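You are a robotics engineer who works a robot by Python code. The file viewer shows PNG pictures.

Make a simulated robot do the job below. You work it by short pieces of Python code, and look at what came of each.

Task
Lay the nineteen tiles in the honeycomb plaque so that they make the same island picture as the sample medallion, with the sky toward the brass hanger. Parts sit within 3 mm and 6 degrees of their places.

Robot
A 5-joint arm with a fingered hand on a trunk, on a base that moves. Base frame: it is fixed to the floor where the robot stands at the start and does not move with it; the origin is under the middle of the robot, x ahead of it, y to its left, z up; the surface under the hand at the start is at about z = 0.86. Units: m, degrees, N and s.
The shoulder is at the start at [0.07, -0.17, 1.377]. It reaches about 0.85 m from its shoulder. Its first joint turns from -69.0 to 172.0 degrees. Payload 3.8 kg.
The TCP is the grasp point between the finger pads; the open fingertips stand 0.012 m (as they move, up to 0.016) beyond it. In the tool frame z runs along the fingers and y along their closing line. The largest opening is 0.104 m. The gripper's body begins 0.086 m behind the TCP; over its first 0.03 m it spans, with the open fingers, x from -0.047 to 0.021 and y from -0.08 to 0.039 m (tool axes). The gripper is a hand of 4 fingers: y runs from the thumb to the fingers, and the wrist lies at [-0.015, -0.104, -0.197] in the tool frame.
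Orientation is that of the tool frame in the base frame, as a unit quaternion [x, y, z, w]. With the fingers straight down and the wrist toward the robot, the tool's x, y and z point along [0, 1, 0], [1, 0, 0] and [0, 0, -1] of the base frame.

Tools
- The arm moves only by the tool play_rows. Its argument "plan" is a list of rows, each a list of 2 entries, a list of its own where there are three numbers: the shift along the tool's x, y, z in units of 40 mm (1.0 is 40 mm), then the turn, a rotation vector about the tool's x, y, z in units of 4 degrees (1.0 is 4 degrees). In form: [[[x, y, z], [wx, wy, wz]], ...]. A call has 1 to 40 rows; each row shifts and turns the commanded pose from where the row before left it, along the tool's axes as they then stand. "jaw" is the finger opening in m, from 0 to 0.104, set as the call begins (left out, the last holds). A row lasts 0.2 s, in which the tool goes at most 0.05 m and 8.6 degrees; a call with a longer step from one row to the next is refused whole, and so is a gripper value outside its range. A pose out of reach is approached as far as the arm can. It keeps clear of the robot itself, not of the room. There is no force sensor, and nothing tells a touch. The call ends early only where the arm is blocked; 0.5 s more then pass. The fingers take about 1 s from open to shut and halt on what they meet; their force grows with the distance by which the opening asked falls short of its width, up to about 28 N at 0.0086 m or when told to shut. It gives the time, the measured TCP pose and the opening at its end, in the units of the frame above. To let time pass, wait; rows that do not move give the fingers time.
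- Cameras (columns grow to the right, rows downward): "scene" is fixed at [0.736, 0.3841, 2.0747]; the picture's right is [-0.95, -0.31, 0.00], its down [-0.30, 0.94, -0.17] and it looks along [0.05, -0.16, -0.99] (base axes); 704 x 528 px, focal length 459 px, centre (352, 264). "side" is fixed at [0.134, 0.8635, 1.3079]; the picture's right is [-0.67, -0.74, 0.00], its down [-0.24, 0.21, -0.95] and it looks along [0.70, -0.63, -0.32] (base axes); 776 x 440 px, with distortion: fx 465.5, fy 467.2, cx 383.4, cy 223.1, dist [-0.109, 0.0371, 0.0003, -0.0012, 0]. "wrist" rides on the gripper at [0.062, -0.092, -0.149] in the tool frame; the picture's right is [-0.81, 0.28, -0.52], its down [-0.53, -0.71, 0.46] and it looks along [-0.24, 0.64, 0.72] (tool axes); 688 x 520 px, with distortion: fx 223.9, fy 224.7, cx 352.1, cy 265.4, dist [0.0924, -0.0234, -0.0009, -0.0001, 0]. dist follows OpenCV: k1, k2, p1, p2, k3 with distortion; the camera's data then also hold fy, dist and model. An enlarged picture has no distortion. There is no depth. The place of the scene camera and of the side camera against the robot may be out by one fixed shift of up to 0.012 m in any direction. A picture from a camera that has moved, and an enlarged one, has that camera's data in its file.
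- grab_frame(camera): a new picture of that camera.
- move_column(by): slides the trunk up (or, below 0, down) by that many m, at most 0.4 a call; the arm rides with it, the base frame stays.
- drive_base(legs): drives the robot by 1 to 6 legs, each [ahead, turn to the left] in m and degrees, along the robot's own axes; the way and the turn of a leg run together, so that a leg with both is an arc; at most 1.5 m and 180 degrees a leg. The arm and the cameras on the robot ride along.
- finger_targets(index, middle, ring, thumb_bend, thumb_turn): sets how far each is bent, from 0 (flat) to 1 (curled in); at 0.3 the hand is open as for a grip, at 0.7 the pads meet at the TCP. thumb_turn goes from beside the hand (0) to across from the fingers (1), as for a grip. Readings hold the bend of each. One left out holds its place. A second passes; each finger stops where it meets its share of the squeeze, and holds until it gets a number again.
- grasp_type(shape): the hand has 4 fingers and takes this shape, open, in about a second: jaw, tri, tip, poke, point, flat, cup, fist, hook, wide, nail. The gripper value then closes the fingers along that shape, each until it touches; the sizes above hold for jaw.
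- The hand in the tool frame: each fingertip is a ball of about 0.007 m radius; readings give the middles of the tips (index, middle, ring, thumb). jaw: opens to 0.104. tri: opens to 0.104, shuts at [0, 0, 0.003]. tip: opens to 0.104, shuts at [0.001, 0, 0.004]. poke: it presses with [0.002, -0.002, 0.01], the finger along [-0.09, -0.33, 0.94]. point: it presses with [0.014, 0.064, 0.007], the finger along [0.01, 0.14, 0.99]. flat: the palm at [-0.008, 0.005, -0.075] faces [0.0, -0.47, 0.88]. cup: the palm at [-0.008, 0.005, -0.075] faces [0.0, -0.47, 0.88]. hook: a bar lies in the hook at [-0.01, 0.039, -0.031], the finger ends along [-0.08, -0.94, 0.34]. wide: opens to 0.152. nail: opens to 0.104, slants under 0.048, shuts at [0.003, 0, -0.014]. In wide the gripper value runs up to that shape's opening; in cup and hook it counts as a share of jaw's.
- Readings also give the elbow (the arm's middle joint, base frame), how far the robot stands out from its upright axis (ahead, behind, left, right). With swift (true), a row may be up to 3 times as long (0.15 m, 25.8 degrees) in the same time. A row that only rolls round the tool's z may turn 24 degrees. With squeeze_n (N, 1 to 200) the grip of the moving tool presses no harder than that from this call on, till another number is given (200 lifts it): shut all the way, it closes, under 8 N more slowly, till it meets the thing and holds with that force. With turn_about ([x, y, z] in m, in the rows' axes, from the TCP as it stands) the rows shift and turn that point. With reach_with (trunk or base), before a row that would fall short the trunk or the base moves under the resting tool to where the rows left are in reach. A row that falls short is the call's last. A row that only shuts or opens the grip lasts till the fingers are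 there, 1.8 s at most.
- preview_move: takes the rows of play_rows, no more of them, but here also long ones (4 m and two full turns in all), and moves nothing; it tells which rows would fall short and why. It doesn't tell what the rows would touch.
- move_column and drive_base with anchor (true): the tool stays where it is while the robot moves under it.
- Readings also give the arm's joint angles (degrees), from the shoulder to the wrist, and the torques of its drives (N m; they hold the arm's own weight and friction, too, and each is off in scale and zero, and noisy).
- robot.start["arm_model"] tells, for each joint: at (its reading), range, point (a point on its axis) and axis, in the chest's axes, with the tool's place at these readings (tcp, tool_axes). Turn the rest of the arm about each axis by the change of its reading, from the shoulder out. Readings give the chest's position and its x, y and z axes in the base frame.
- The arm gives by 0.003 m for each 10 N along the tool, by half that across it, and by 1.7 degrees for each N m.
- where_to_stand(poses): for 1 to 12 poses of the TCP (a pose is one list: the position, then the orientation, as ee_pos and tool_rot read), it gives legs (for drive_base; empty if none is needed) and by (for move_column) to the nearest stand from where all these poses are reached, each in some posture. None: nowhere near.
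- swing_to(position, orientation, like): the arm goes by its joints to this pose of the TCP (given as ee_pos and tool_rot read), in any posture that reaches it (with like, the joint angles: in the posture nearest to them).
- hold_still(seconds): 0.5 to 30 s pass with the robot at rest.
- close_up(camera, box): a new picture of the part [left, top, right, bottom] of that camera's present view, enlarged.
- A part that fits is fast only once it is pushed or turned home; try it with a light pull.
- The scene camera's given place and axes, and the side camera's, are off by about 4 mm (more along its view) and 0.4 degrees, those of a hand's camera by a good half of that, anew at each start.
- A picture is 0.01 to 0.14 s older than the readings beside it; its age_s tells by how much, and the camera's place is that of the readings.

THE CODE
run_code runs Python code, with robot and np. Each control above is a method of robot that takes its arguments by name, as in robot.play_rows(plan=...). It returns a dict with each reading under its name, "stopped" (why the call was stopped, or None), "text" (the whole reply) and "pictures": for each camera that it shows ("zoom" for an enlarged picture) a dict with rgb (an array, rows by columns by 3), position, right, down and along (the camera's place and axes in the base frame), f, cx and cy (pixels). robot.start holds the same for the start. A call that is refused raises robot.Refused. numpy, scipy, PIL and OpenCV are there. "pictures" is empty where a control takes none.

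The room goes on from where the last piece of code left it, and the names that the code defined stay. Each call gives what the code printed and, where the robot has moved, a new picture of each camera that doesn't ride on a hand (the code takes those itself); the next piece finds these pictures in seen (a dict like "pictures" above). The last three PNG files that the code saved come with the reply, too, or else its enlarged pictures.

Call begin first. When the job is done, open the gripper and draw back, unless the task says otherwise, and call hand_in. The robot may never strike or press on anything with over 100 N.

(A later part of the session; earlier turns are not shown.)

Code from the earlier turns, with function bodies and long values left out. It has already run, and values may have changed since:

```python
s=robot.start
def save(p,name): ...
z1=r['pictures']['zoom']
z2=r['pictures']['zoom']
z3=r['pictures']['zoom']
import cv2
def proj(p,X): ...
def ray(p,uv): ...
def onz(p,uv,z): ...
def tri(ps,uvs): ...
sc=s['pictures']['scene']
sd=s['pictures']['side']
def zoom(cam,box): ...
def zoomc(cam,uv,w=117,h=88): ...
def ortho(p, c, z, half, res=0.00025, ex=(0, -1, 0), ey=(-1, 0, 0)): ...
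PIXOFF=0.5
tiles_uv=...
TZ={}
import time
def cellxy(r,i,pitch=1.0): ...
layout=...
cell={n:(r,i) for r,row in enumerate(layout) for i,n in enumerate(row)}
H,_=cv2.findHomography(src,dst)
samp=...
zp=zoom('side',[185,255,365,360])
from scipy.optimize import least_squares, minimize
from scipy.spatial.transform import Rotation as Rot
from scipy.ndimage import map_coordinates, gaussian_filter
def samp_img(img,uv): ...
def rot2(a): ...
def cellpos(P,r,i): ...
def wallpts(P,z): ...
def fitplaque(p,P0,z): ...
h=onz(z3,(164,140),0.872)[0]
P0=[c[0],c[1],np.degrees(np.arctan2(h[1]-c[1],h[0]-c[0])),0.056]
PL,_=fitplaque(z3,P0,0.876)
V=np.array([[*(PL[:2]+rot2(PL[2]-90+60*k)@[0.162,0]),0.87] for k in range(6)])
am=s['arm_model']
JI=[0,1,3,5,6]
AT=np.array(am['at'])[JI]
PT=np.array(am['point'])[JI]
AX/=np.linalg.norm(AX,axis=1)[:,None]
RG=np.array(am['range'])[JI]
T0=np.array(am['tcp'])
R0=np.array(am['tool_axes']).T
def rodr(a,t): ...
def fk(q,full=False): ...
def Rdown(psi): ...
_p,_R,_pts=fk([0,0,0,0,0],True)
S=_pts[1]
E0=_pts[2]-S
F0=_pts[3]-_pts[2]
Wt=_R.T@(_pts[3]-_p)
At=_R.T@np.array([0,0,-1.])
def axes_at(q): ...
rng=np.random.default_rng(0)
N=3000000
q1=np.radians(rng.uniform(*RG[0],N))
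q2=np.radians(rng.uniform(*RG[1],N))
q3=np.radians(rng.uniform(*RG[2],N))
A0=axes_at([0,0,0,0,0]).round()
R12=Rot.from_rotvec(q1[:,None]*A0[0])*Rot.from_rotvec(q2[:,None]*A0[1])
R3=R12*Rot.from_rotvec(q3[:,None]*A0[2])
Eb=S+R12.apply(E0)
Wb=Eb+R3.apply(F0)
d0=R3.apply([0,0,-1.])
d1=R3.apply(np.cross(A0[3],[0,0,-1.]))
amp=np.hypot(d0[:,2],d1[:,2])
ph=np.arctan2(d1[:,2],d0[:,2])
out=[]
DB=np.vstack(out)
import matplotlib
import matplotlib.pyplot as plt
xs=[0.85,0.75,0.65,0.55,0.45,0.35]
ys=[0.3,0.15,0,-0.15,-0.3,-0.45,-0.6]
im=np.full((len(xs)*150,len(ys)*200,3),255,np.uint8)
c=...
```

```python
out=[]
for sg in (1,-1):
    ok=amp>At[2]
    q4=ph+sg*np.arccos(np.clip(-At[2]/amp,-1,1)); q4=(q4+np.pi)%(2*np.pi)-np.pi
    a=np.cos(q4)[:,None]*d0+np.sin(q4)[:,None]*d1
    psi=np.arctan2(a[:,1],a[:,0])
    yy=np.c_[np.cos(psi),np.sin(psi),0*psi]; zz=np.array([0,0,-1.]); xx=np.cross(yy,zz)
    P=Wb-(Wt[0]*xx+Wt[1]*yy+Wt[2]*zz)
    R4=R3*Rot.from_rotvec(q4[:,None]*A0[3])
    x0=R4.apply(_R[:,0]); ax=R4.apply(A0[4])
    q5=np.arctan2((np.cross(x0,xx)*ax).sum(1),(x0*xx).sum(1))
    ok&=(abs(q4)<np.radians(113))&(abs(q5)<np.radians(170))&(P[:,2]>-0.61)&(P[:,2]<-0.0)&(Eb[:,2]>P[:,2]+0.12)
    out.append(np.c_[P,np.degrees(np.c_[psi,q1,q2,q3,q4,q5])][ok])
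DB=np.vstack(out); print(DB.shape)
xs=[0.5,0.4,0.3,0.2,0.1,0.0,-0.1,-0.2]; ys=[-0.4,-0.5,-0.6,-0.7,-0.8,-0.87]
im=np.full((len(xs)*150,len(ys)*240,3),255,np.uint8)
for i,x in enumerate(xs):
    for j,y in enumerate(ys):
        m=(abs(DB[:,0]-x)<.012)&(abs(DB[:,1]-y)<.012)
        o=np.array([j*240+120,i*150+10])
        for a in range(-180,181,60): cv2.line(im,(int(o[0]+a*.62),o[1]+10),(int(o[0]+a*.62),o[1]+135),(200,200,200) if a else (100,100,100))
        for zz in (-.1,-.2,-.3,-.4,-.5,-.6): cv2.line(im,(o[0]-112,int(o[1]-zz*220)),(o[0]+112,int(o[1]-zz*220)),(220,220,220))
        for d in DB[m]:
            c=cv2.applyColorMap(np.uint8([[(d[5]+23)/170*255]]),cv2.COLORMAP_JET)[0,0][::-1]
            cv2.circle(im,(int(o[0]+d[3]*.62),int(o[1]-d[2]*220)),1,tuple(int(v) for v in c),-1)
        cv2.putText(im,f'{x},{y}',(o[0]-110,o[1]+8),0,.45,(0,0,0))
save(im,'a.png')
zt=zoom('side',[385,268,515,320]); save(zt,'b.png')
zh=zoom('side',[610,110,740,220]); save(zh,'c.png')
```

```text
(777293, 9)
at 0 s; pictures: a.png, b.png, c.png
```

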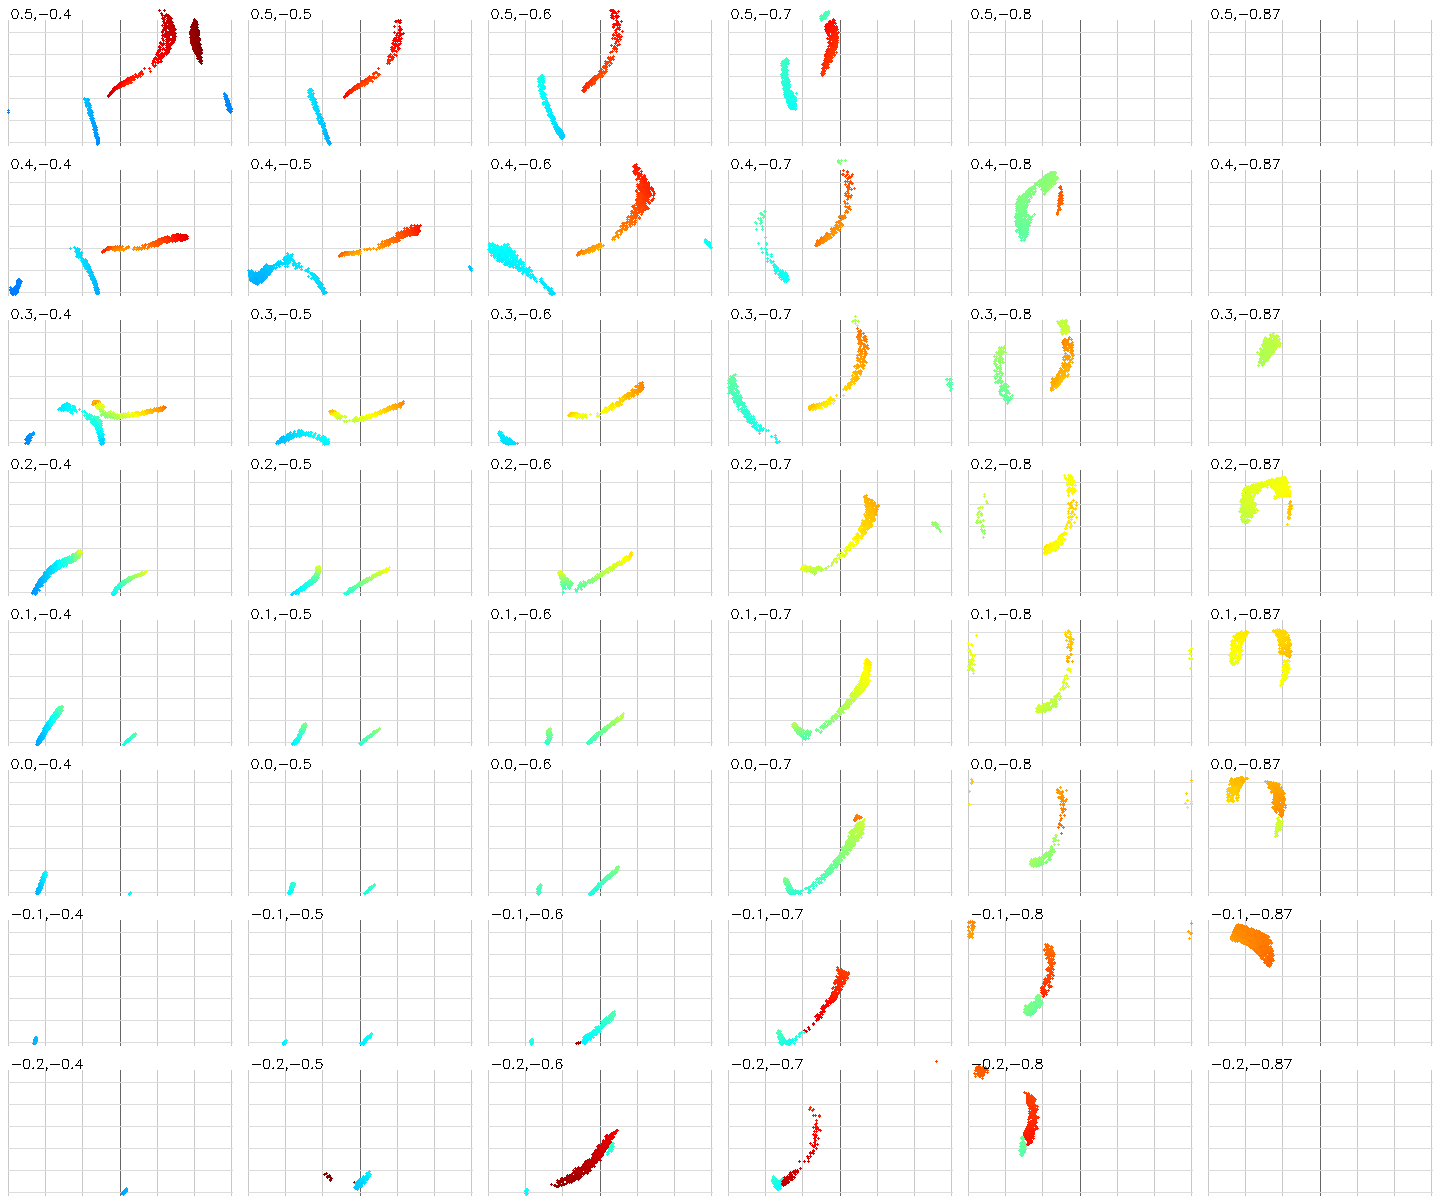

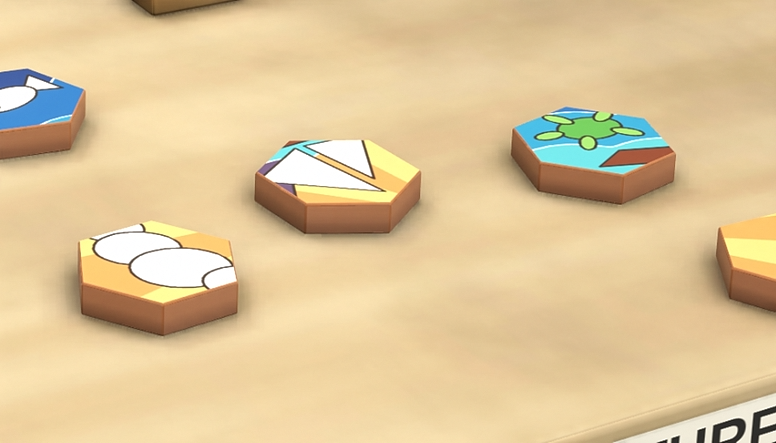

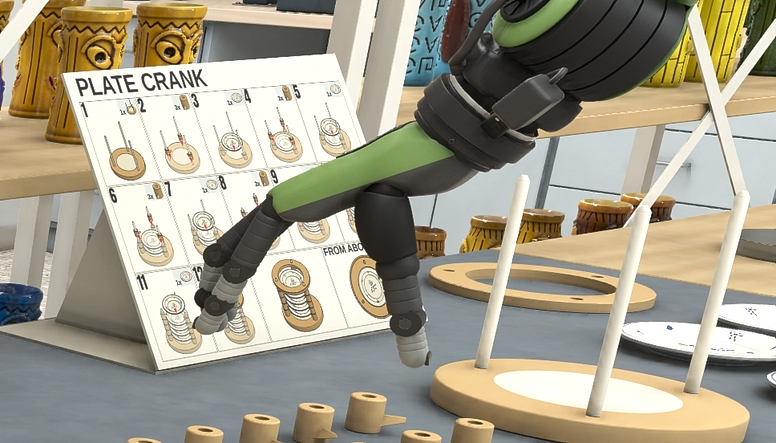

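```python
ZT=0.874
def hexedge(c,ang,w,z,off=0,nu=13,span=.24):
    # ang = direction of the picture's 'up' (a vertex); face normals at ang+30+60k
    o=[]
    for k in range(6):
        n=rot2(ang+30+60*k)@[1,0]; t=np.array([-n[1],n[0]])
        u=np.linspace(-span,span,nu)[:,None]
        o.append(np.c_[np.array(c)+n*(w/2+off)+t*u*w,np.full(nu,z)])
    return np.vstack(o)
# template of each tile from sample, in unit of pitch
gg=np.array([(u,v) for u in np.linspace(-.5,.5,41) for v in np.linspace(-.55,.55,45) if max(abs(u),abs(.5*u+.866*v),abs(.5*u-.866*v))<0.42])
sampf=gaussian_filter(samp.astype(float),(1.5,1.5,0))
TPL={k:samp_img(sampf,(cellxy(*cell[k])+gg)*[180,-180]+500.5) for k in cell}
def ncc(a,b):
    a=a-a.mean(0);b=b-b.mean(0); return (a*b).sum()/np.sqrt((a*a).sum()*(b*b).sum())
def tplpts(c,ang,z,pitch=0.0558): return np.c_[np.array(c)+(gg*pitch)@rot2(ang-90).T,np.full(len(gg),z)]
def match(p,k,c,z,angs=range(0,360,4),mask=None):
    img=gaussian_filter(np.asarray(p['rgb']).astype(float),(1,1,0))
    def f(v):
        a=samp_img(img,proj(p,tplpts(np.array(c[:2])+v[:2]*.001,v[2],z)))
        return -ncc(a,TPL[k])
    scs=sorted((f(np.array([dx,dy,a])),dx,dy,a) for a in angs for dx in(-2,0,2) for dy in (-2,0,2))
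    x0=np.array(scs[0][1:],float)
    r=minimize(f,x0,method='Nelder-Mead',options=dict(initial_simplex=x0+np.vstack([np.zeros(3),np.diag([1,1,2])]),xatol=.02,fatol=1e-4))
    alt=min([q[0] for q in scs if abs((q[3]-r.x[2]+180)%360-180)>35] or [0])
    return np.array(c[:2])+r.x[:2]*.001,r.x[2]%360,-r.fun,-alt
def fithex(p,c,ang,z,w=0.051,freew=True,faces=range(6)):
    img=np.asarray(p['rgb']).astype(float); x=np.array([0,0,0,0.])
    idx=np.concatenate([np.arange(13)+13*k for k in faces])
    for sg,d in ((2,.0009),(1,.0005)):
        g=gaussian_filter(img,(sg,sg,0))
        def f(v):
            cc=np.array(c[:2])+v[:2]*.001; ww=w+(v[3]*.001 if freew else 0)
            a=samp_img(g,proj(p,hexedge(cc,ang+v[2],ww,z,-d)[idx])); b=samp_img(g,proj(p,hexedge(cc,ang+v[2],ww,z,d)[idx]))
            return -np.sqrt(np.linalg.norm(a-b,axis=1)).mean()
        r=minimize(f,x,method='Nelder-Mead',options=dict(initial_simplex=x+np.vstack([np.zeros(4),np.diag([.7,.7,2,.7])]),xatol=.01,fatol=1e-4)); x=r.x
    return np.array(c[:2])+x[:2]*.001,(ang+x[2])%360,w+x[3]*.001*freew,-r.fun
def drawhex(im,p,c,ang,w,z,col=(255,0,255)):
    V=np.array([[*(np.array(c[:2])+rot2(ang+60*k)@[w/np.sqrt(3),0]),z] for k in range(6)])
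    uv=proj(p,V)-.5; cv2.polylines(im,[(uv*16).astype(np.int32)],True,col,1,cv2.LINE_AA,4); cv2.circle(im,tuple(int(v) for v in uv[0]),4,col,-1)
TI={}; ims=[]
for k,uv in tiles_uv.items():
    if k=='palm': continue
    c=onz(sc,uv,ZT)[0]
    c1,a1,n1,alt=match(TZ[k],k,c,ZT)
    c2,a2,w2,e=fithex(TZ[k],c1,a1,ZT)
    TI[k]=np.array([*c2,a2])
    print(f'{k:7s}',c1.round(4),round(a1,1),round(n1,2),round(alt,2),'|',c2.round(4),round(a2,1),round(w2*1000,1),'turn',round((PL[2]-a2+180)%360-180))
    im=np.asarray(TZ[k]['rgb']).astype(np.uint8).copy(); drawhex(im,TZ[k],c2,a2,w2,ZT); ims.append(im[164:364,252:452])
ims+= [ims[0]*0]*2
save(np.vstack([np.hstack(ims[i*5:i*5+5]) for i in range(4)]),'a.png')
# thickness from side view
for a,b in [((163,303),(163,335)),((306,203),(306,233)),((624,175),(624,204))]:
    X=onz(zt,a,ZT)[0]
    print([ (h,proj(zt,X-[0,0,h])[0].round(1)) for h in (.010,.012,.014)],b)
```

```text
ofish   [ 0.7034 -0.3638] 125.7 0.99 0.58 | [ 0.7044 -0.3651] 124.7 50.6 turn -141
birdR   [ 0.7898 -0.2675] 85.7 0.99 0.33 | [ 0.7922 -0.2679] 85.6 50.8 turn -102
volc    [ 0.7024 -0.2582] 356.3 0.99 0.4 | [ 0.699  -0.2551] 357.2 50.7 turn -14
flower  [ 0.5529 -0.3263] 313.2 0.99 0.7 | [ 0.553  -0.3261] 312.6 50.4 turn 31
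sun     [ 0.7349 -0.1564] 238.6 0.97 0.44 | [ 0.7367 -0.1549] 238.7 50.8 turn 105
hut     [ 0.566  -0.2064] 215.4 0.98 0.37 | [ 0.5698 -0.2054] 216.2 50.7 turn 127
birdT   [ 0.6044 -0.045 ] 6.8 0.93 0.24 | [ 0.6003 -0.0428] 6.3 50.7 turn -23
turtle  [0.66   0.0894] 147.8 0.98 0.27 | [0.6615 0.0879] 147.3 50.7 turn -164
rays    [0.562  0.1065] 73.1 0.99 0.48 | [0.5616 0.1061] 72.8 50.7 turn -89
sail    [0.7049 0.1787] 169.1 0.98 0.27 | [0.7066 0.1773] 169.1 50.7 turn 174
cloud   [0.7004 0.279 ] 138.4 0.94 0.36 | [0.7022 0.2779] 139.9 50.7 turn -156
wfish   [0.8278 0.2222] 186.8 0.98 0.54 | [0.8308 0.2228] 185.5 50.2 turn 158
purple  [0.9381 0.1978] 119.3 0.97 0.48 | [0.9384 0.1959] 118.9 51.9 turn -135
leaf    [1.0766 0.1898] 247.6 0.97 0.54 | [1.0785 0.1923] 247.4 50.5 turn 96
trunk   [1.1598 0.1709] 350.5 0.98 0.23 | [1.1596 0.1706] 350.7 50.5 turn -7
star    [1.1235 0.2849] 101.1 0.98 0.76 | [1.1238 0.2843] 100.1 50.3 turn -116
yfish   [1.1455 0.3885] 55.2 0.97 0.47 | [1.1432 0.3864] 54.4 50.4 turn -71
sea     [1.1033 0.496 ] 252.1 0.98 0.33 | [1.1043 0.4969] 251.2 50.4 turn 92
[(0.01, array([162.4, 330.5])), (0.012, array([162.3, 335.9])), (0.014, array([162.1, 341.4]))] (163, 335)
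[(0.01, array([305. , 228.8])), (0.012, array([304.8, 234. ])), (0.014, array([304.6, 239.2]))] (306, 233)
[(0.01, array([622. , 200.4])), (0.012, array([621.6, 205.4])), (0.014, array([621.2, 210.5]))] (624, 204)
at 0 s; pictures: a.png
```

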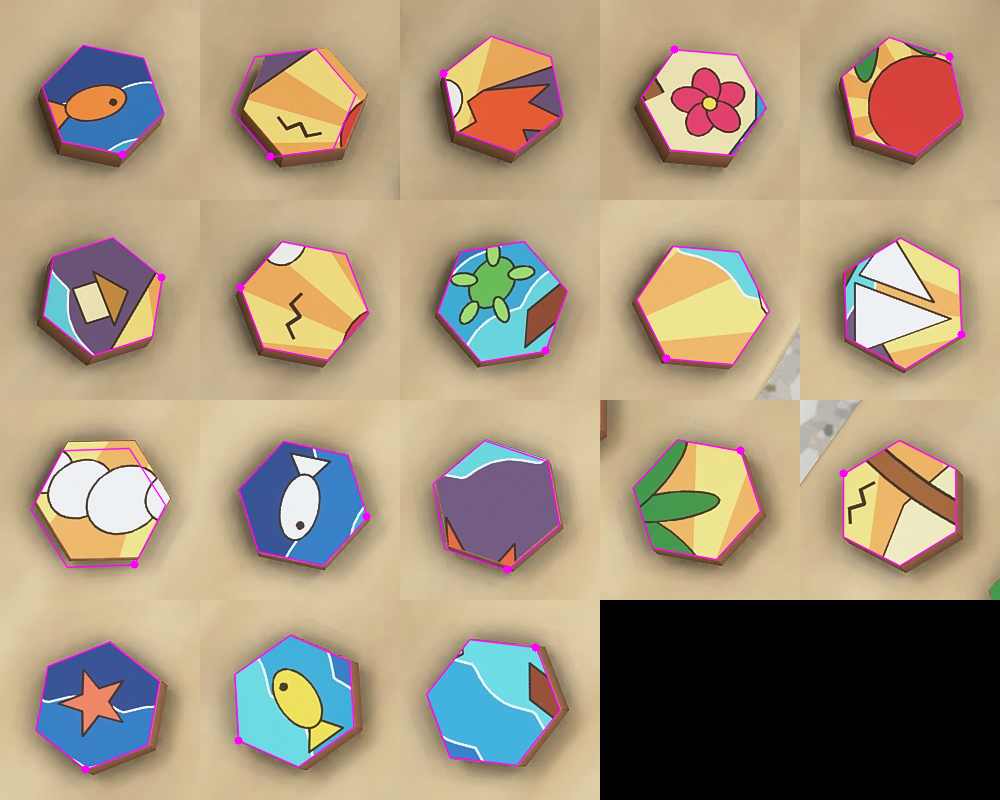

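```python
e1=onz(sc,(312,516),0.862)[0]; e2=onz(sc,(550,120),0.862)[0]; e3=onz(sc,(99,371),0.862)[0]; e4=onz(sc,(357,11),0.862)[0]
UU=(e1-e2)[:2]; UU/=np.linalg.norm(UU); DD=np.array([UU[1],-UU[0]]); D0=e1[:2]@DD
TA=np.degrees(np.arctan2(DD[1],DD[0]))
def ud(X): X=np.asarray(X); return np.stack([X[...,:2]@UU,X[...,:2]@DD-D0],-1)
def xy(u,d): return u*UU+(d+D0)*DD
print(TA,D0,[ud(e).round(3) for e in(e1,e2,e3,e4)])
EZ={}
for n,a,b in [('tr',(498,165),(497,68)),('r',(535,392),(474,255)),('bfr',(409,513),(327,410)),('bbr',(562,299),(549,374)),('bfl',(160,347),(207,327)),('tl',(289,32),(388,43)),('ring',(386,94),(439,43))]:
    X,e=tri([z1,z2],[a,b]); EZ[n]=X; print(n,ud(X).round(3),X[2].round(3),round(e[0],4))
print('cabinet',ud(onz(sd,[(75,263),(330,222)],0)))
print('post',ud(onz(sc,[(229,180)],0.0)))
for k in TI: print(k,ud(TI[k]).round(3))
r=robot.move_column(by=0.1); print(r['text'])
w=robot.grab_frame(camera='wrist')['pictures']['wrist']; save(w,'a.png')
save(zoom('scene',[470,220,680,380]),'b.png')
```

```text
-14.501609509578334 0.4734573645829203 [array([0.965, 0.   ]), array([-0.266,  0.   ]), array([0.969, 0.654]), array([-0.266,  0.646])]
tr [0.149 0.377] 1.122 0.001
r [0.224 0.295] 0.998 0.0003
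bfr [0.32  0.344] 0.873 0.0013
bbr [0.108 0.336] 0.868 0.0007
bfl [0.309 0.581] 0.866 0.0004
tl [0.145 0.539] 1.121 0.0026
ring [0.15  0.459] 1.132 0.0
cabinet [[ 1.48165331  3.13722539]
 [-0.52850708  3.15551018]]
post [[0.23067818 1.03799393]]
ofish [-0.177  0.3  ]
birdR [-0.061  0.361]
volc [-0.072  0.267]
flower [-0.177  0.144]
sun [0.035 0.279]
hut [-0.056  0.13 ]
birdT [0.109 0.118]
turtle [0.251 0.145]
rays [0.243 0.044]
sail [0.349 0.166]
cloud [0.445 0.137]
wfish [0.424 0.275]
purple [0.425 0.386]
leaf [0.456 0.523]
trunk [0.456 0.607]
star [0.557 0.543]
yfish [0.66  0.537]
sea [0.758 0.471]
time_s: 1.7
ee_pos: [0.4797, -0.3713, 1.1287]
tool_rot: [0.707, 0.707, 0.001, -0.001]
opening: 0.1037
shape: jaw
bend: [0.3, 0.3, 0.3, 0.3, 0.97]
fingertips: [[0.0067, 0.0577, 0.0036], [-0.0114, 0.0588, 0.0045], [-0.0286, 0.0585, -0.0002], [-0.0005, -0.0585, 0.0021]]
joint angles: [-53.0, 125.3, 0.0, 111.2, 0.0, -21.1, 125.3]
joint torques: [11.62, 7.49, -1.01, -1.29, 0.03, -0.28, 0.1]
elbow: [0.2468, -0.4461, 1.5712]
trunk travel left (down, up): [-0.929, 0.011]
robot x, y, heading: [-0.0007, 0.0005, 0.1]
stands out: [0.556, 0.272, 0.309, 0.523]
chest position: [0.0007, -0.0007, 1.4765]
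chest axes: [[1.0, 0.0, -0.0002], [0.0, 1.0, 0.0005], [0.0002, -0.0005, 1.0]]
at 2 s; pictures: scene, side, a.png, b.png
```

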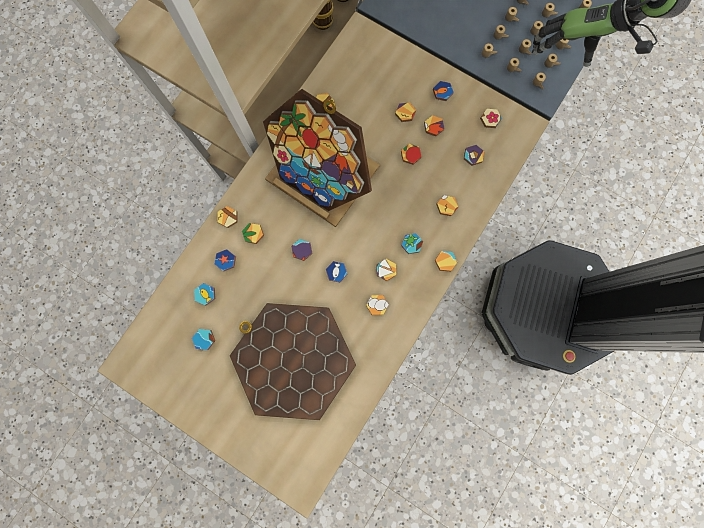

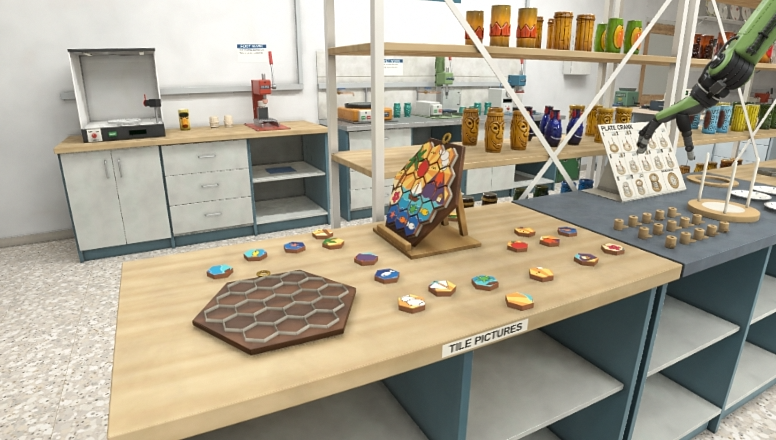

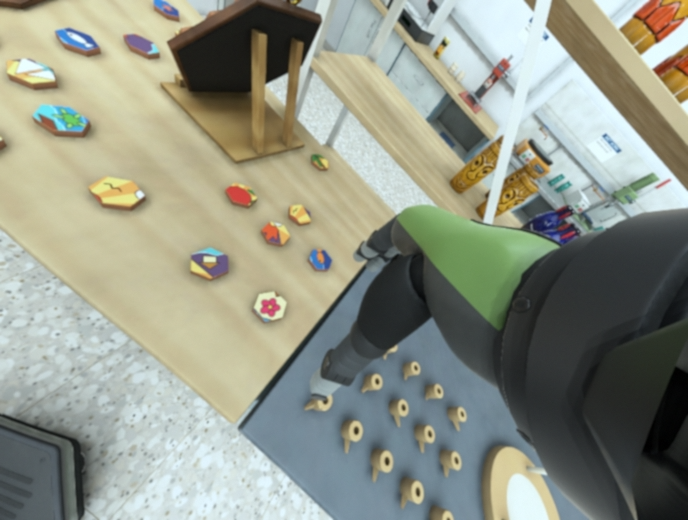

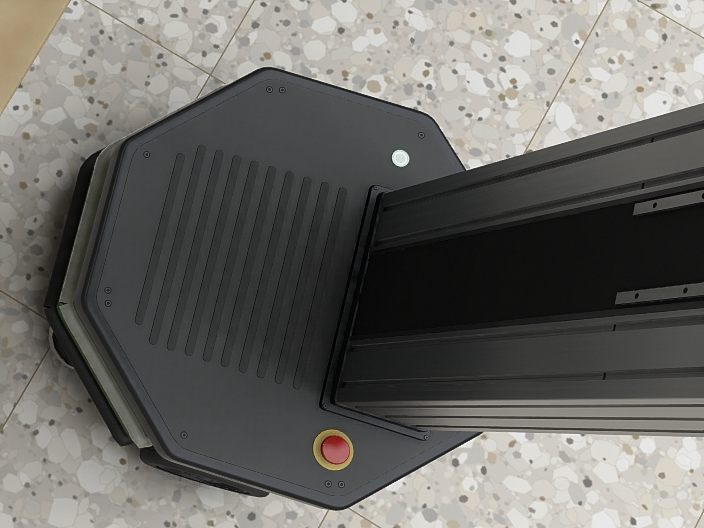

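```python
from scipy.spatial import cKDTree
ST=r
def wrap(a): return (a+180)%360-180
def Rz(a): return Rot.from_euler('z',a,degrees=True).as_matrix()
def base(): return np.array(ST['robot x, y, heading'],float)
def chestz(): return 1.488-ST['trunk travel left (down, up)'][1]
def qnow(): return np.array(ST['joint angles'],float)[JI]
def tcp(): return np.array(ST['ee_pos'],float)
def trot(): return Rot.from_quat(ST['tool_rot']).as_matrix()
def yaw(R=None):
    R=trot() if R is None else R
    return np.degrees(np.arctan2(R[1,1]-R[0,0]*0,R[0,1]))
def tilt(R=None):
    R=trot() if R is None else R
    return Rot.from_matrix(Rdown(yaw(R)).T@R).as_rotvec(degrees=True)[:2]
def torel(P,psi,B=None):
    B=base() if B is None else B
    return rot2(-B[2])@(np.asarray(P[:2])-B[:2]),wrap(psi-B[2])
def ikd(p,psi,q0,it=30):
    q=np.array(q0,float); Rt=Rdown(psi)
    for _ in range(it):
        P,R,pts=fk(q,True); ax=axes_at(q)
        e=np.r_[p[:2]-P[:2],0.3*Rot.from_matrix(Rt@R.T).as_rotvec()]
        if np.linalg.norm(e)<2e-5: return q,P[2],True
        J=np.vstack([np.cross(ax,P-np.array(pts)).T[:2],0.3*ax.T])
        dq=np.degrees(np.linalg.solve(J.T@J+1e-7*np.eye(5),J.T@e)); q+=dq*min(1,15/abs(dq).max())
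    return q,P[2],False
def up(r):
    global ST
    ST=r
    if r.get('stopped'): print('STOPPED:',r['stopped'])
    return r
def show(): print('t',ST['time_s'],'tcp',tcp(),'yaw %.1f'%yaw(),'tilt',tilt().round(1),'q',qnow(),'h %.3f'%chestz(),'B',base(),'open',ST['opening'])
def rows_between(P0,R0_,poses):
    rows=[]
    for P,R in poses:
        rows.append([(R0_.T@(P-P0)/0.04).tolist(),(Rot.from_matrix(R0_.T@R).as_rotvec(degrees=True)/4).tolist()]); P0,R0_=P,R
    return rows
def manifold_path(P,psi,step=0.03,astep=5):
    p0,a0=torel(tcp(),yaw()); p1,a1=torel(P,psi); da=wrap(a1-a0)
    n=max(1,int(np.ceil(max(np.linalg.norm(p1-p0)/step,abs(da)/astep))))
    q,z0,ok=ikd(p0,a0,qnow()); o=[(p0,a0,z0,q)]
    for i in range(1,n+1):
        p=p0+(p1-p0)*i/n; a=a0+da*i/n; q,z,ok=ikd(p,a,q)
        assert ok and (q>RG[:,0]).all() and (q<RG[:,1]).all(),(i,q,ok)
        o.append((p,a,z,q))
    return o
pth=manifold_path(TI['flower'],42.6)
for o in pth: print(o[0].round(3),round(o[1],1),round(o[2],3),o[3].round(1))
B=base()
poses=[(np.r_[B[:2]+rot2(B[2])@o[0],o[2]+chestz()],Rdown(o[1]+B[2])) for o in pth[1:]]
rows=rows_between(tcp(),trot(),poses)
print(robot.preview_move(plan=rows)['text'])
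print(robot.preview_move(plan=[[[0,0,.5],[0,0,0]]]*6)['text'])
```

```text
Traceback (most recent call last):
  File "code11", line 49, in <module>
    pth=manifold_path(TI['flower'],42.6)
  File "code11", line 46, in manifold_path
    assert ok and (q>RG[:,0]).all() and (q<RG[:,1]).all(),(i,q,ok)
           ^^^^^^^^^^^^^^^^^^^^^^^^^^^^^^^^^^^^^^^^^^^^^^
AssertionError: (9, array([-33.25256814, 137.1977706 ,  94.61155449,  31.14470563,
       106.98466662]), False)
at 2 s; pictures: none, as the robot has not moved
```

```python
def jac_batch(Q):
    n=len(Q); R=Rot.identity(n); t=np.zeros((n,3)); axs=[];pts=[]
    for j in range(5):
        axs.append(R.apply(AX[j])); pts.append(R.apply(PT[j])+t)
        Rj=Rot.from_rotvec(np.radians(Q[:,j]-AT[j])[:,None]*AX[j]); t=R.apply(PT[j]-Rj.apply(PT[j]))+t; R=R*Rj
    P=R.apply(T0)+t
    J=np.stack([np.c_[np.cross(a,P-p),a] for a,p in zip(axs,pts)],-1)
    return J,P,pts
Q=DB[:,4:9]; J,Pb,ptsb=jac_batch(Q)
J5=J[:,[0,1,3,4,5],:]; det=np.linalg.det(J5); Ji=np.linalg.inv(J5)
dz=np.einsum('nj,njk->nk',J[:,2,:],Ji)  # dz / d(x,y,rx,ry,yaw)
sens=np.sqrt((Ji[:,:,:2]**2).sum((1,2))*0.01**2+(Ji[:,:,2:]**2).sum((1,2))*np.radians(3)**2); sens=np.degrees(sens)
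j0=jac_batch(qnow()[None])[0][0][[0,1,3,4,5]]; sg0=np.sign(np.linalg.det(j0)); print(sg0)
marg=np.minimum(Q-RG[:,0],RG[:,1]-Q).min(1)
good=(np.sign(det)==sg0)&(marg>6)&(Q[:,1]>55)&(DB[:,2]>-0.53)&(DB[:,2]<-0.17)&(sens<22)
print(good.sum(),np.percentile(sens[good],[10,50,90]))
xs=[0.6,0.5,0.4,0.3,0.2,0.1,0.0,-0.1]; ys=[-0.3,-0.4,-0.5,-0.6,-0.7,-0.8]
im=np.full((len(xs)*150,len(ys)*240,3),255,np.uint8)
for i,x in enumerate(xs):
    for j,y in enumerate(ys):
        m=(abs(DB[:,0]-x)<.012)&(abs(DB[:,1]-y)<.012)
        o=np.array([j*240+120,i*150+10])
        for a in range(-180,181,60): cv2.line(im,(int(o[0]+a*.62),o[1]+10),(int(o[0]+a*.62),o[1]+135),(200,200,200) if a else (100,100,100))
        for zz in (-.1,-.2,-.3,-.4,-.5,-.6): cv2.line(im,(o[0]-112,int(o[1]-zz*220)),(o[0]+112,int(o[1]-zz*220)),(220,220,220))
        for d,s_,g_,dt in zip(DB[m],sens[m],good[m],det[m]):
            c=cv2.applyColorMap(np.uint8([[min(255,s_/40*255)]]),cv2.COLORMAP_JET)[0,0][::-1]
            if np.sign(dt)!=sg0: c=(190,190,190)
            cv2.circle(im,(int(o[0]+d[3]*.62),int(o[1]-d[2]*220)),1,tuple(int(v) for v in c),-1)
        cv2.putText(im,f'{x},{y}',(o[0]-110,o[1]+8),0,.45,(0,0,0))
save(im,'a.png')
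pth=manifold_path([0.5,-0.33],42.6)
for o in pth: print(o[0].round(3),round(o[1],1),round(o[2],3),o[3].round(1))
B=base()
poses=[(np.r_[B[:2]+rot2(B[2])@o[0],o[2]+chestz()],Rdown(o[1]+B[2])) for o in pth[1:]]
rows=rows_between(tcp(),trot(),poses)
print(robot.preview_move(plan=rows)['text'])
print(robot.preview_move(plan=[[[0,0,.5],[0,0,0]]]*6)['text'])
```

```text
-1.0
99368 [ 9.11930283 11.18143325 16.90956696]
[ 0.48  -0.373] -0.1 -0.349 [-53.  125.  110.9 -20.9 125.1]
[ 0.482 -0.368] 4.6 -0.341 [-51.2 124.2 110.4 -17.  120.5]
[ 0.484 -0.363] 9.4 -0.333 [-49.6 123.8 109.7 -12.9 116.5]
[ 0.487 -0.359] 14.1 -0.324 [-48.2 123.6 108.9  -8.7 112.7]
[ 0.489 -0.354] 18.8 -0.315 [-46.9 123.8 107.9  -4.4 109.4]
[ 0.491 -0.35 ] 23.6 -0.306 [-4.560e+01  1.243e+02  1.069e+02  1.000e-01  1.063e+02]
[ 0.493 -0.345] 28.3 -0.295 [-44.4 124.9 105.8   4.6 103.4]
[ 0.496 -0.341] 33.0 -0.283 [-43.2 125.8 104.5   9.4 100.9]
[ 0.498 -0.336] 37.8 -0.269 [-41.8 127.  103.2  14.3  98.6]
[ 0.5   -0.331] 42.5 -0.253 [-40.4 128.3 101.8  19.4  96.5]
every row is in reach
fingertips at the last pose, as now bent (base frame): [[0.539, -0.285, 1.22], [0.552, -0.297, 1.219], [0.563, -0.31, 1.223], [0.457, -0.369, 1.221]]
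would fall short: row 1, 2, 3, 4, 5, 6 (row 1: the arm can't take that pose from this posture; short by 0.018 m and 0.0 degrees; no clear posture reaches the last pose from here; with reach_with the robot looks for a place from which the rows are in reach)
fingertips at the last pose, as now bent (base frame): [[0.538, -0.364, 1.005], [0.539, -0.381, 1.004], [0.539, -0.398, 1.008], [0.421, -0.37, 1.006]]
at 2 s; pictures: scene, side, a.png
```

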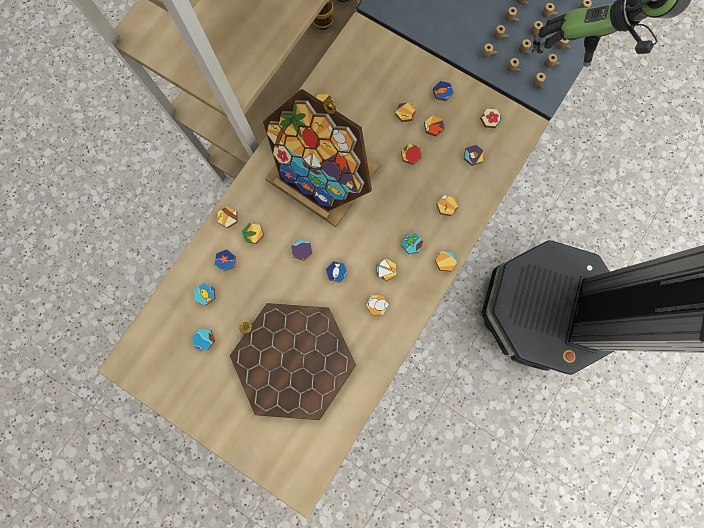

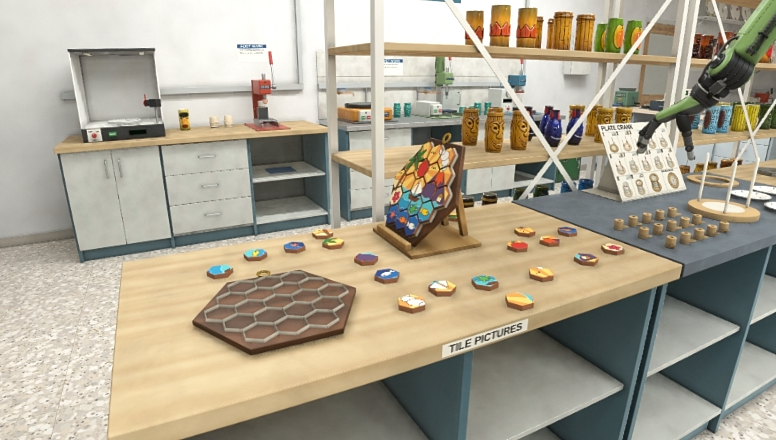

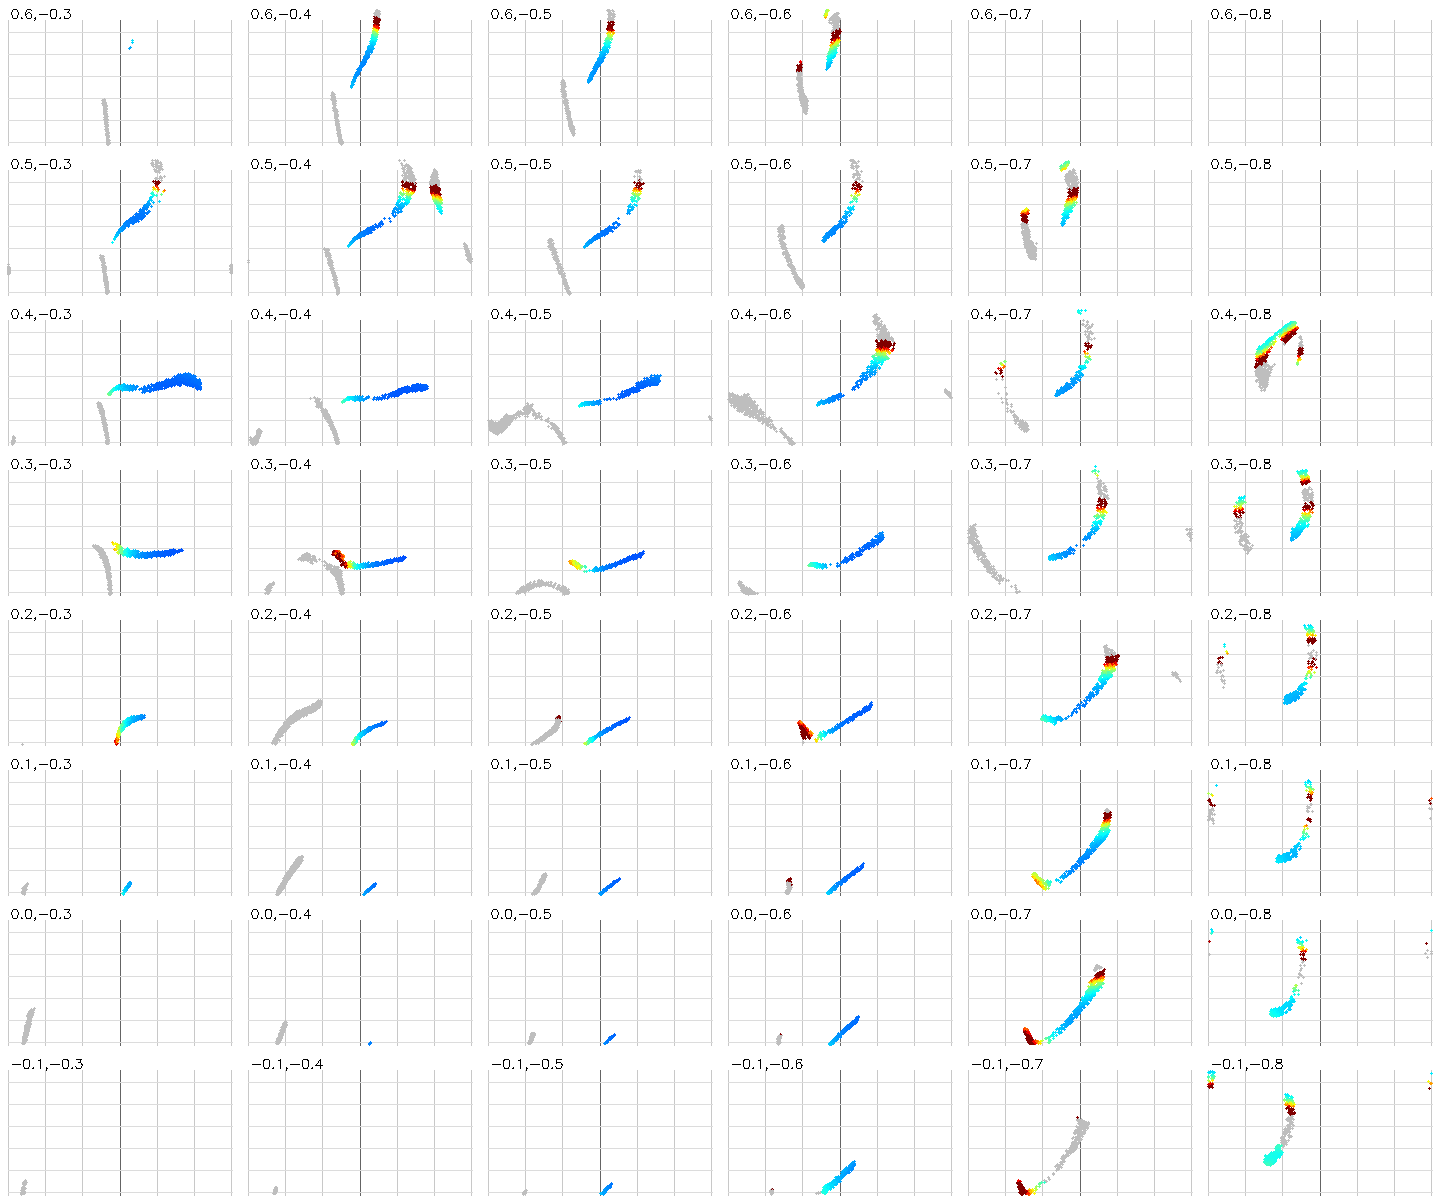

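```python
t0=time.time()
up(robot.play_rows(plan=rows)); show(); print('aim',poses[-1][0].round(4)); print(time.time()-t0)
up(robot.move_column(by=-0.15)); show()
up(robot.grasp_type(shape='tri')); print(ST['text'])
up(robot.play_rows(plan=[[[0,0,0],[0,0,0]]]*3,jaw=0.07)); print(ST['text'])
w=robot.grab_frame(camera='wrist')['pictures']['wrist']; save(w,'a.png')
wz=zoom('wrist',[265,230,435,360]); save(wz,'b.png'); print({a:b for a,b in wz.items() if a!='rgb'},wz['rgb'].shape)
uv=proj(sd,tcp()+[0,0,.03])[0]; save(zoomc('side',uv,130,74),'c.png')
```

```text
t 4.1 tcp [ 0.5007 -0.329   1.2221] yaw 42.7 tilt [ 0.2 -0.5] q [-40.3 128.8 102.5  18.5  96.5] h 1.477 B [-0.0007  0.0005  0.1   ] open 0.1037
aim [ 0.5    -0.33    1.2237]
1.5130410194396973
t 6.3 tcp [ 0.5003 -0.3285  1.0738] yaw 42.5 tilt [ 0.3 -0.2] q [-40.4 128.7 102.3  18.8  96.8] h 1.327 B [-0.0007  0.0005  0.1   ] open 0.1037
time_s: 7.2
ee_pos: [0.4987, -0.3293, 1.0731]
tool_rot: [0.403, 0.915, -0.003, 0.001]
opening: 0.1021
shape: tri
bend: [0.31, 0.3, 0.93, 0.3, 0.97]
fingertips: [[0.0074, 0.0584, 0.0029], [-0.0095, 0.0587, 0.004], [-0.0252, -0.0064, -0.0515], [0.0, -0.0596, 0.002]]
joint angles: [-40.4, 128.7, 0.0, 102.3, 0.0, 18.7, 96.8]
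joint torques: [11.63, 8.0, -0.55, -1.88, 0.01, -0.09, 0.0]
elbow: [0.2293, -0.435, 1.4707]
trunk travel left (down, up): [-0.779, 0.161]
robot x, y, heading: [-0.0007, 0.0005, 0.1]
stands out: [0.568, 0.272, 0.309, 0.507]
chest position: [-0.0001, 0.0004, 1.3271]
chest axes: [[1.0, 0.0, 0.0], [0.0, 1.0, 0.0003], [0.0, -0.0003, 1.0]]
time_s: 8.7
ee_pos: [0.4987, -0.3293, 1.073]
tool_rot: [0.403, 0.915, -0.003, 0.001]
opening: 0.0701
shape: tri
bend: [0.43, 0.43, 0.95, 0.43, 0.99]
fingertips: [[0.0087, 0.0409, 0.0038], [-0.0089, 0.042, 0.0038], [-0.0252, -0.0069, -0.0545], [0.0006, -0.0438, 0.0036]]
joint angles: [-40.4, 128.7, 0.0, 102.3, 0.0, 18.7, 96.8]
joint torques: [11.46, 8.69, -0.82, -1.97, 0.05, -0.08, 0.08]
elbow: [0.2293, -0.435, 1.4707]
joints allow a turn about the tool's z of: [0.0, 0.0]
trunk travel left (down, up): [-0.779, 0.161]
robot x, y, heading: [-0.0007, 0.0005, 0.1]
stands out: [0.564, 0.272, 0.309, 0.507]
chest position: [-0.0001, 0.0005, 1.3271]
chest axes: [[1.0, 0.0, 0.0], [0.0, 1.0, 0.0003], [0.0, -0.0003, 1.0]]
{'position': array([ 0.3896, -0.3482,  1.2209]), 'right': array([ 0.7509, -0.4087,  0.5188]), 'down': array([-0.166 , -0.8771, -0.4508]), 'along': array([ 0.6393,  0.2523, -0.7264]), 'f': 901.6, 'cx': 352.1, 'cy': 141.5, 'age_s': 0.054} (516, 688, 3)
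at 9 s; pictures: scene, side, a.png, b.png, c.png
```

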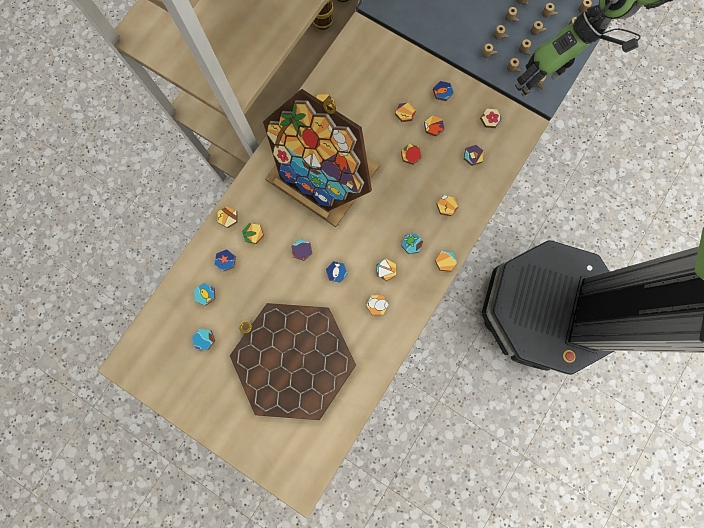

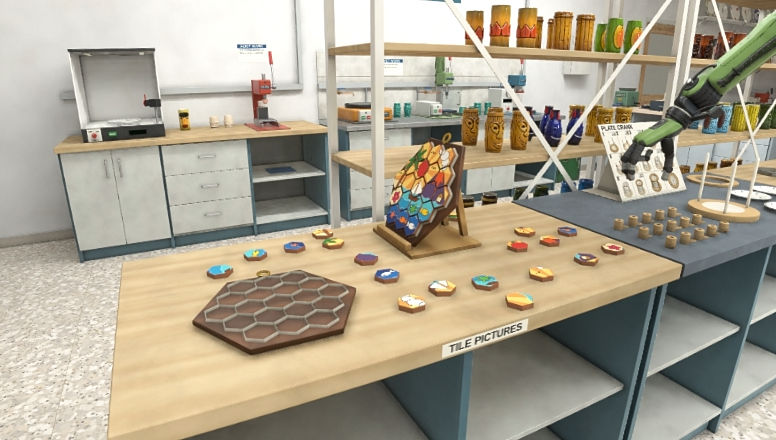

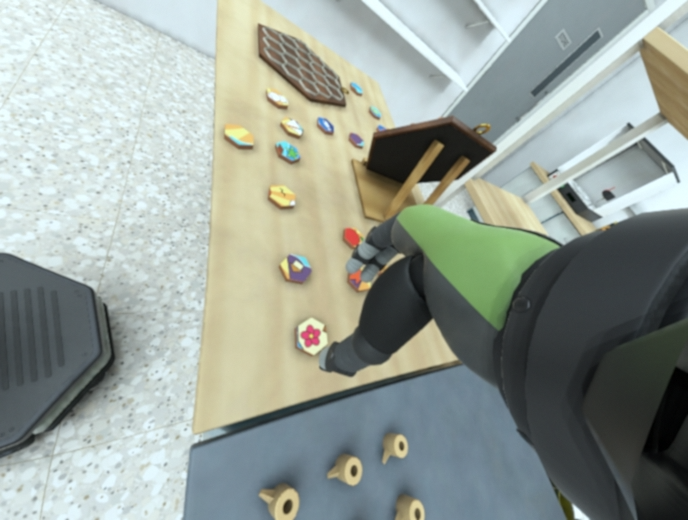

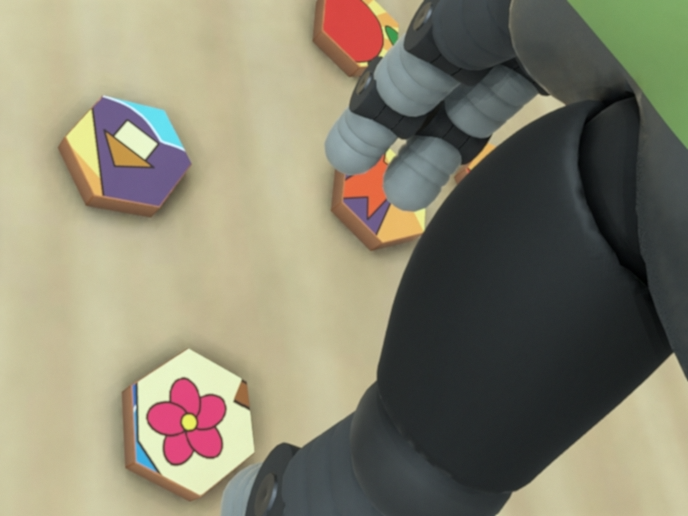

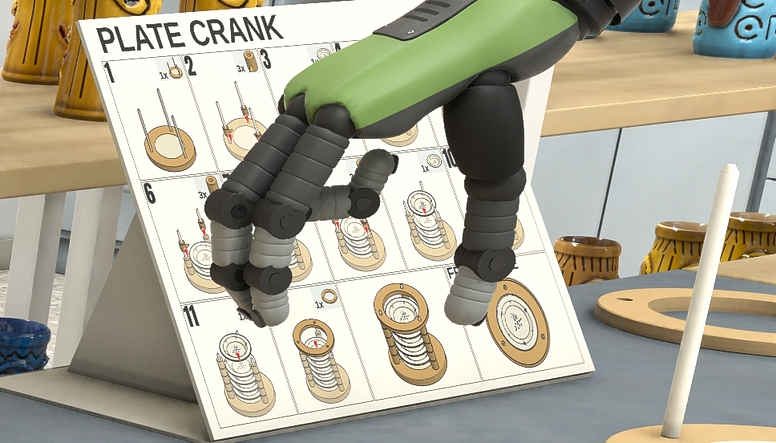

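```python
WT=0.0506
src=[];dst=[]
for k in TI:
    if k in('birdR','cloud','purple'): continue
    c1,a1,_,_=match(TZ[k],k,TI[k],ZT,angs=[TI[k][2]])
    for g in [(0,0),(.3,0),(-.3,0),(0,.3),(0,-.3)]:
        X=TI[k][:2]+rot2(TI[k][2]-90)@np.array(g)*0.0558
        g1=rot2(90-a1)@(X-c1)/0.0558
        src.append((cellxy(*cell[k])+g)*[180,-180]+500); dst.append((cellxy(*cell[k])+g1)*[180,-180]+500)
H2,_=cv2.findHomography(np.array(src),np.array(dst),0)
print(np.abs(cv2.perspectiveTransform(np.array(src)[None],H2)[0]-dst).mean()*55.8/180)
samp=cv2.warpPerspective(np.asarray(z1['rgb']).astype(np.uint8),H@H2,(1000,1000),flags=cv2.WARP_INVERSE_MAP|cv2.INTER_CUBIC)
sampf=gaussian_filter(samp.astype(float),(1.5,1.5,0))
TPL={k:samp_img(sampf,(cellxy(*cell[k])+gg)*[180,-180]+500.5) for k in cell}
ims=[];TEX={}
def gettex(p,T,z):
    a=T[2]; ex=np.r_[rot2(a-90)@[1,0],0]; ey=np.r_[rot2(a-90)@[0,-1],0]
    return ortho(p,T[:2],z,0.032,0.00025,ex,ey)
for k in TI:
    c1,a1,n1,_=match(TZ[k],k,TI[k],ZT,angs=[TI[k][2]])
    c2,a2,w2,e=fithex(TZ[k],c1,a1,ZT,w=WT,freew=False)
    print(f'{k:7s}',((c2-c1)*1000).round(1),round(wrap(a2-a1),1),round(n1,3))
    TI[k]=np.array([*c2,a2]) if np.linalg.norm(c2-c1)<0.0008 else np.array([*c1,a1])
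    TEX[k]=gettex(TZ[k],TI[k],ZT); im=TEX[k].copy()
    V=np.array([rot2(90+60*j)@[WT/np.sqrt(3),0] for j in range(6)])/0.00025+127.5
    cv2.polylines(im,[(V*16).astype(np.int32)],True,(255,0,255),1,cv2.LINE_AA,4); ims.append(im)
ims+= [ims[0]*0]*2
save(np.vstack([np.hstack(ims[i*5:i*5+5]) for i in range(4)]),'a.png')
```

```text
0.23911492155791084
ofish   [0.1 0.2] 0.1 0.993
birdR   [-0.1  0.3] 0.1 0.99
volc    [0.2 0.3] 0.4 0.995
flower  [0.2 0.1] -0.1 0.994
sun     [0.1 0.2] -0.0 0.991
hut     [-0.1  0.3] 0.4 0.993
birdT   [0.1 0.3] -0.1 0.989
turtle  [0.1 0.1] 0.0 0.986
rays    [0.  0.2] 0.1 0.988
sail    [-0. -0.] -0.1 0.985
cloud   [-0.1  0.1] 0.7 0.99
wfish   [0.1 0.2] -0.3 0.991
purple  [0.2 0.3] 0.0 0.988
leaf    [0.1 0.2] 0.2 0.99
trunk   [-0.2 -0.1] 0.5 0.986
star    [0.  0.2] 0.2 0.987
yfish   [-0.1 -0.1] -0.0 0.986
sea     [-0.   0.1] -0.5 0.98
at 9 s; pictures: a.png
```

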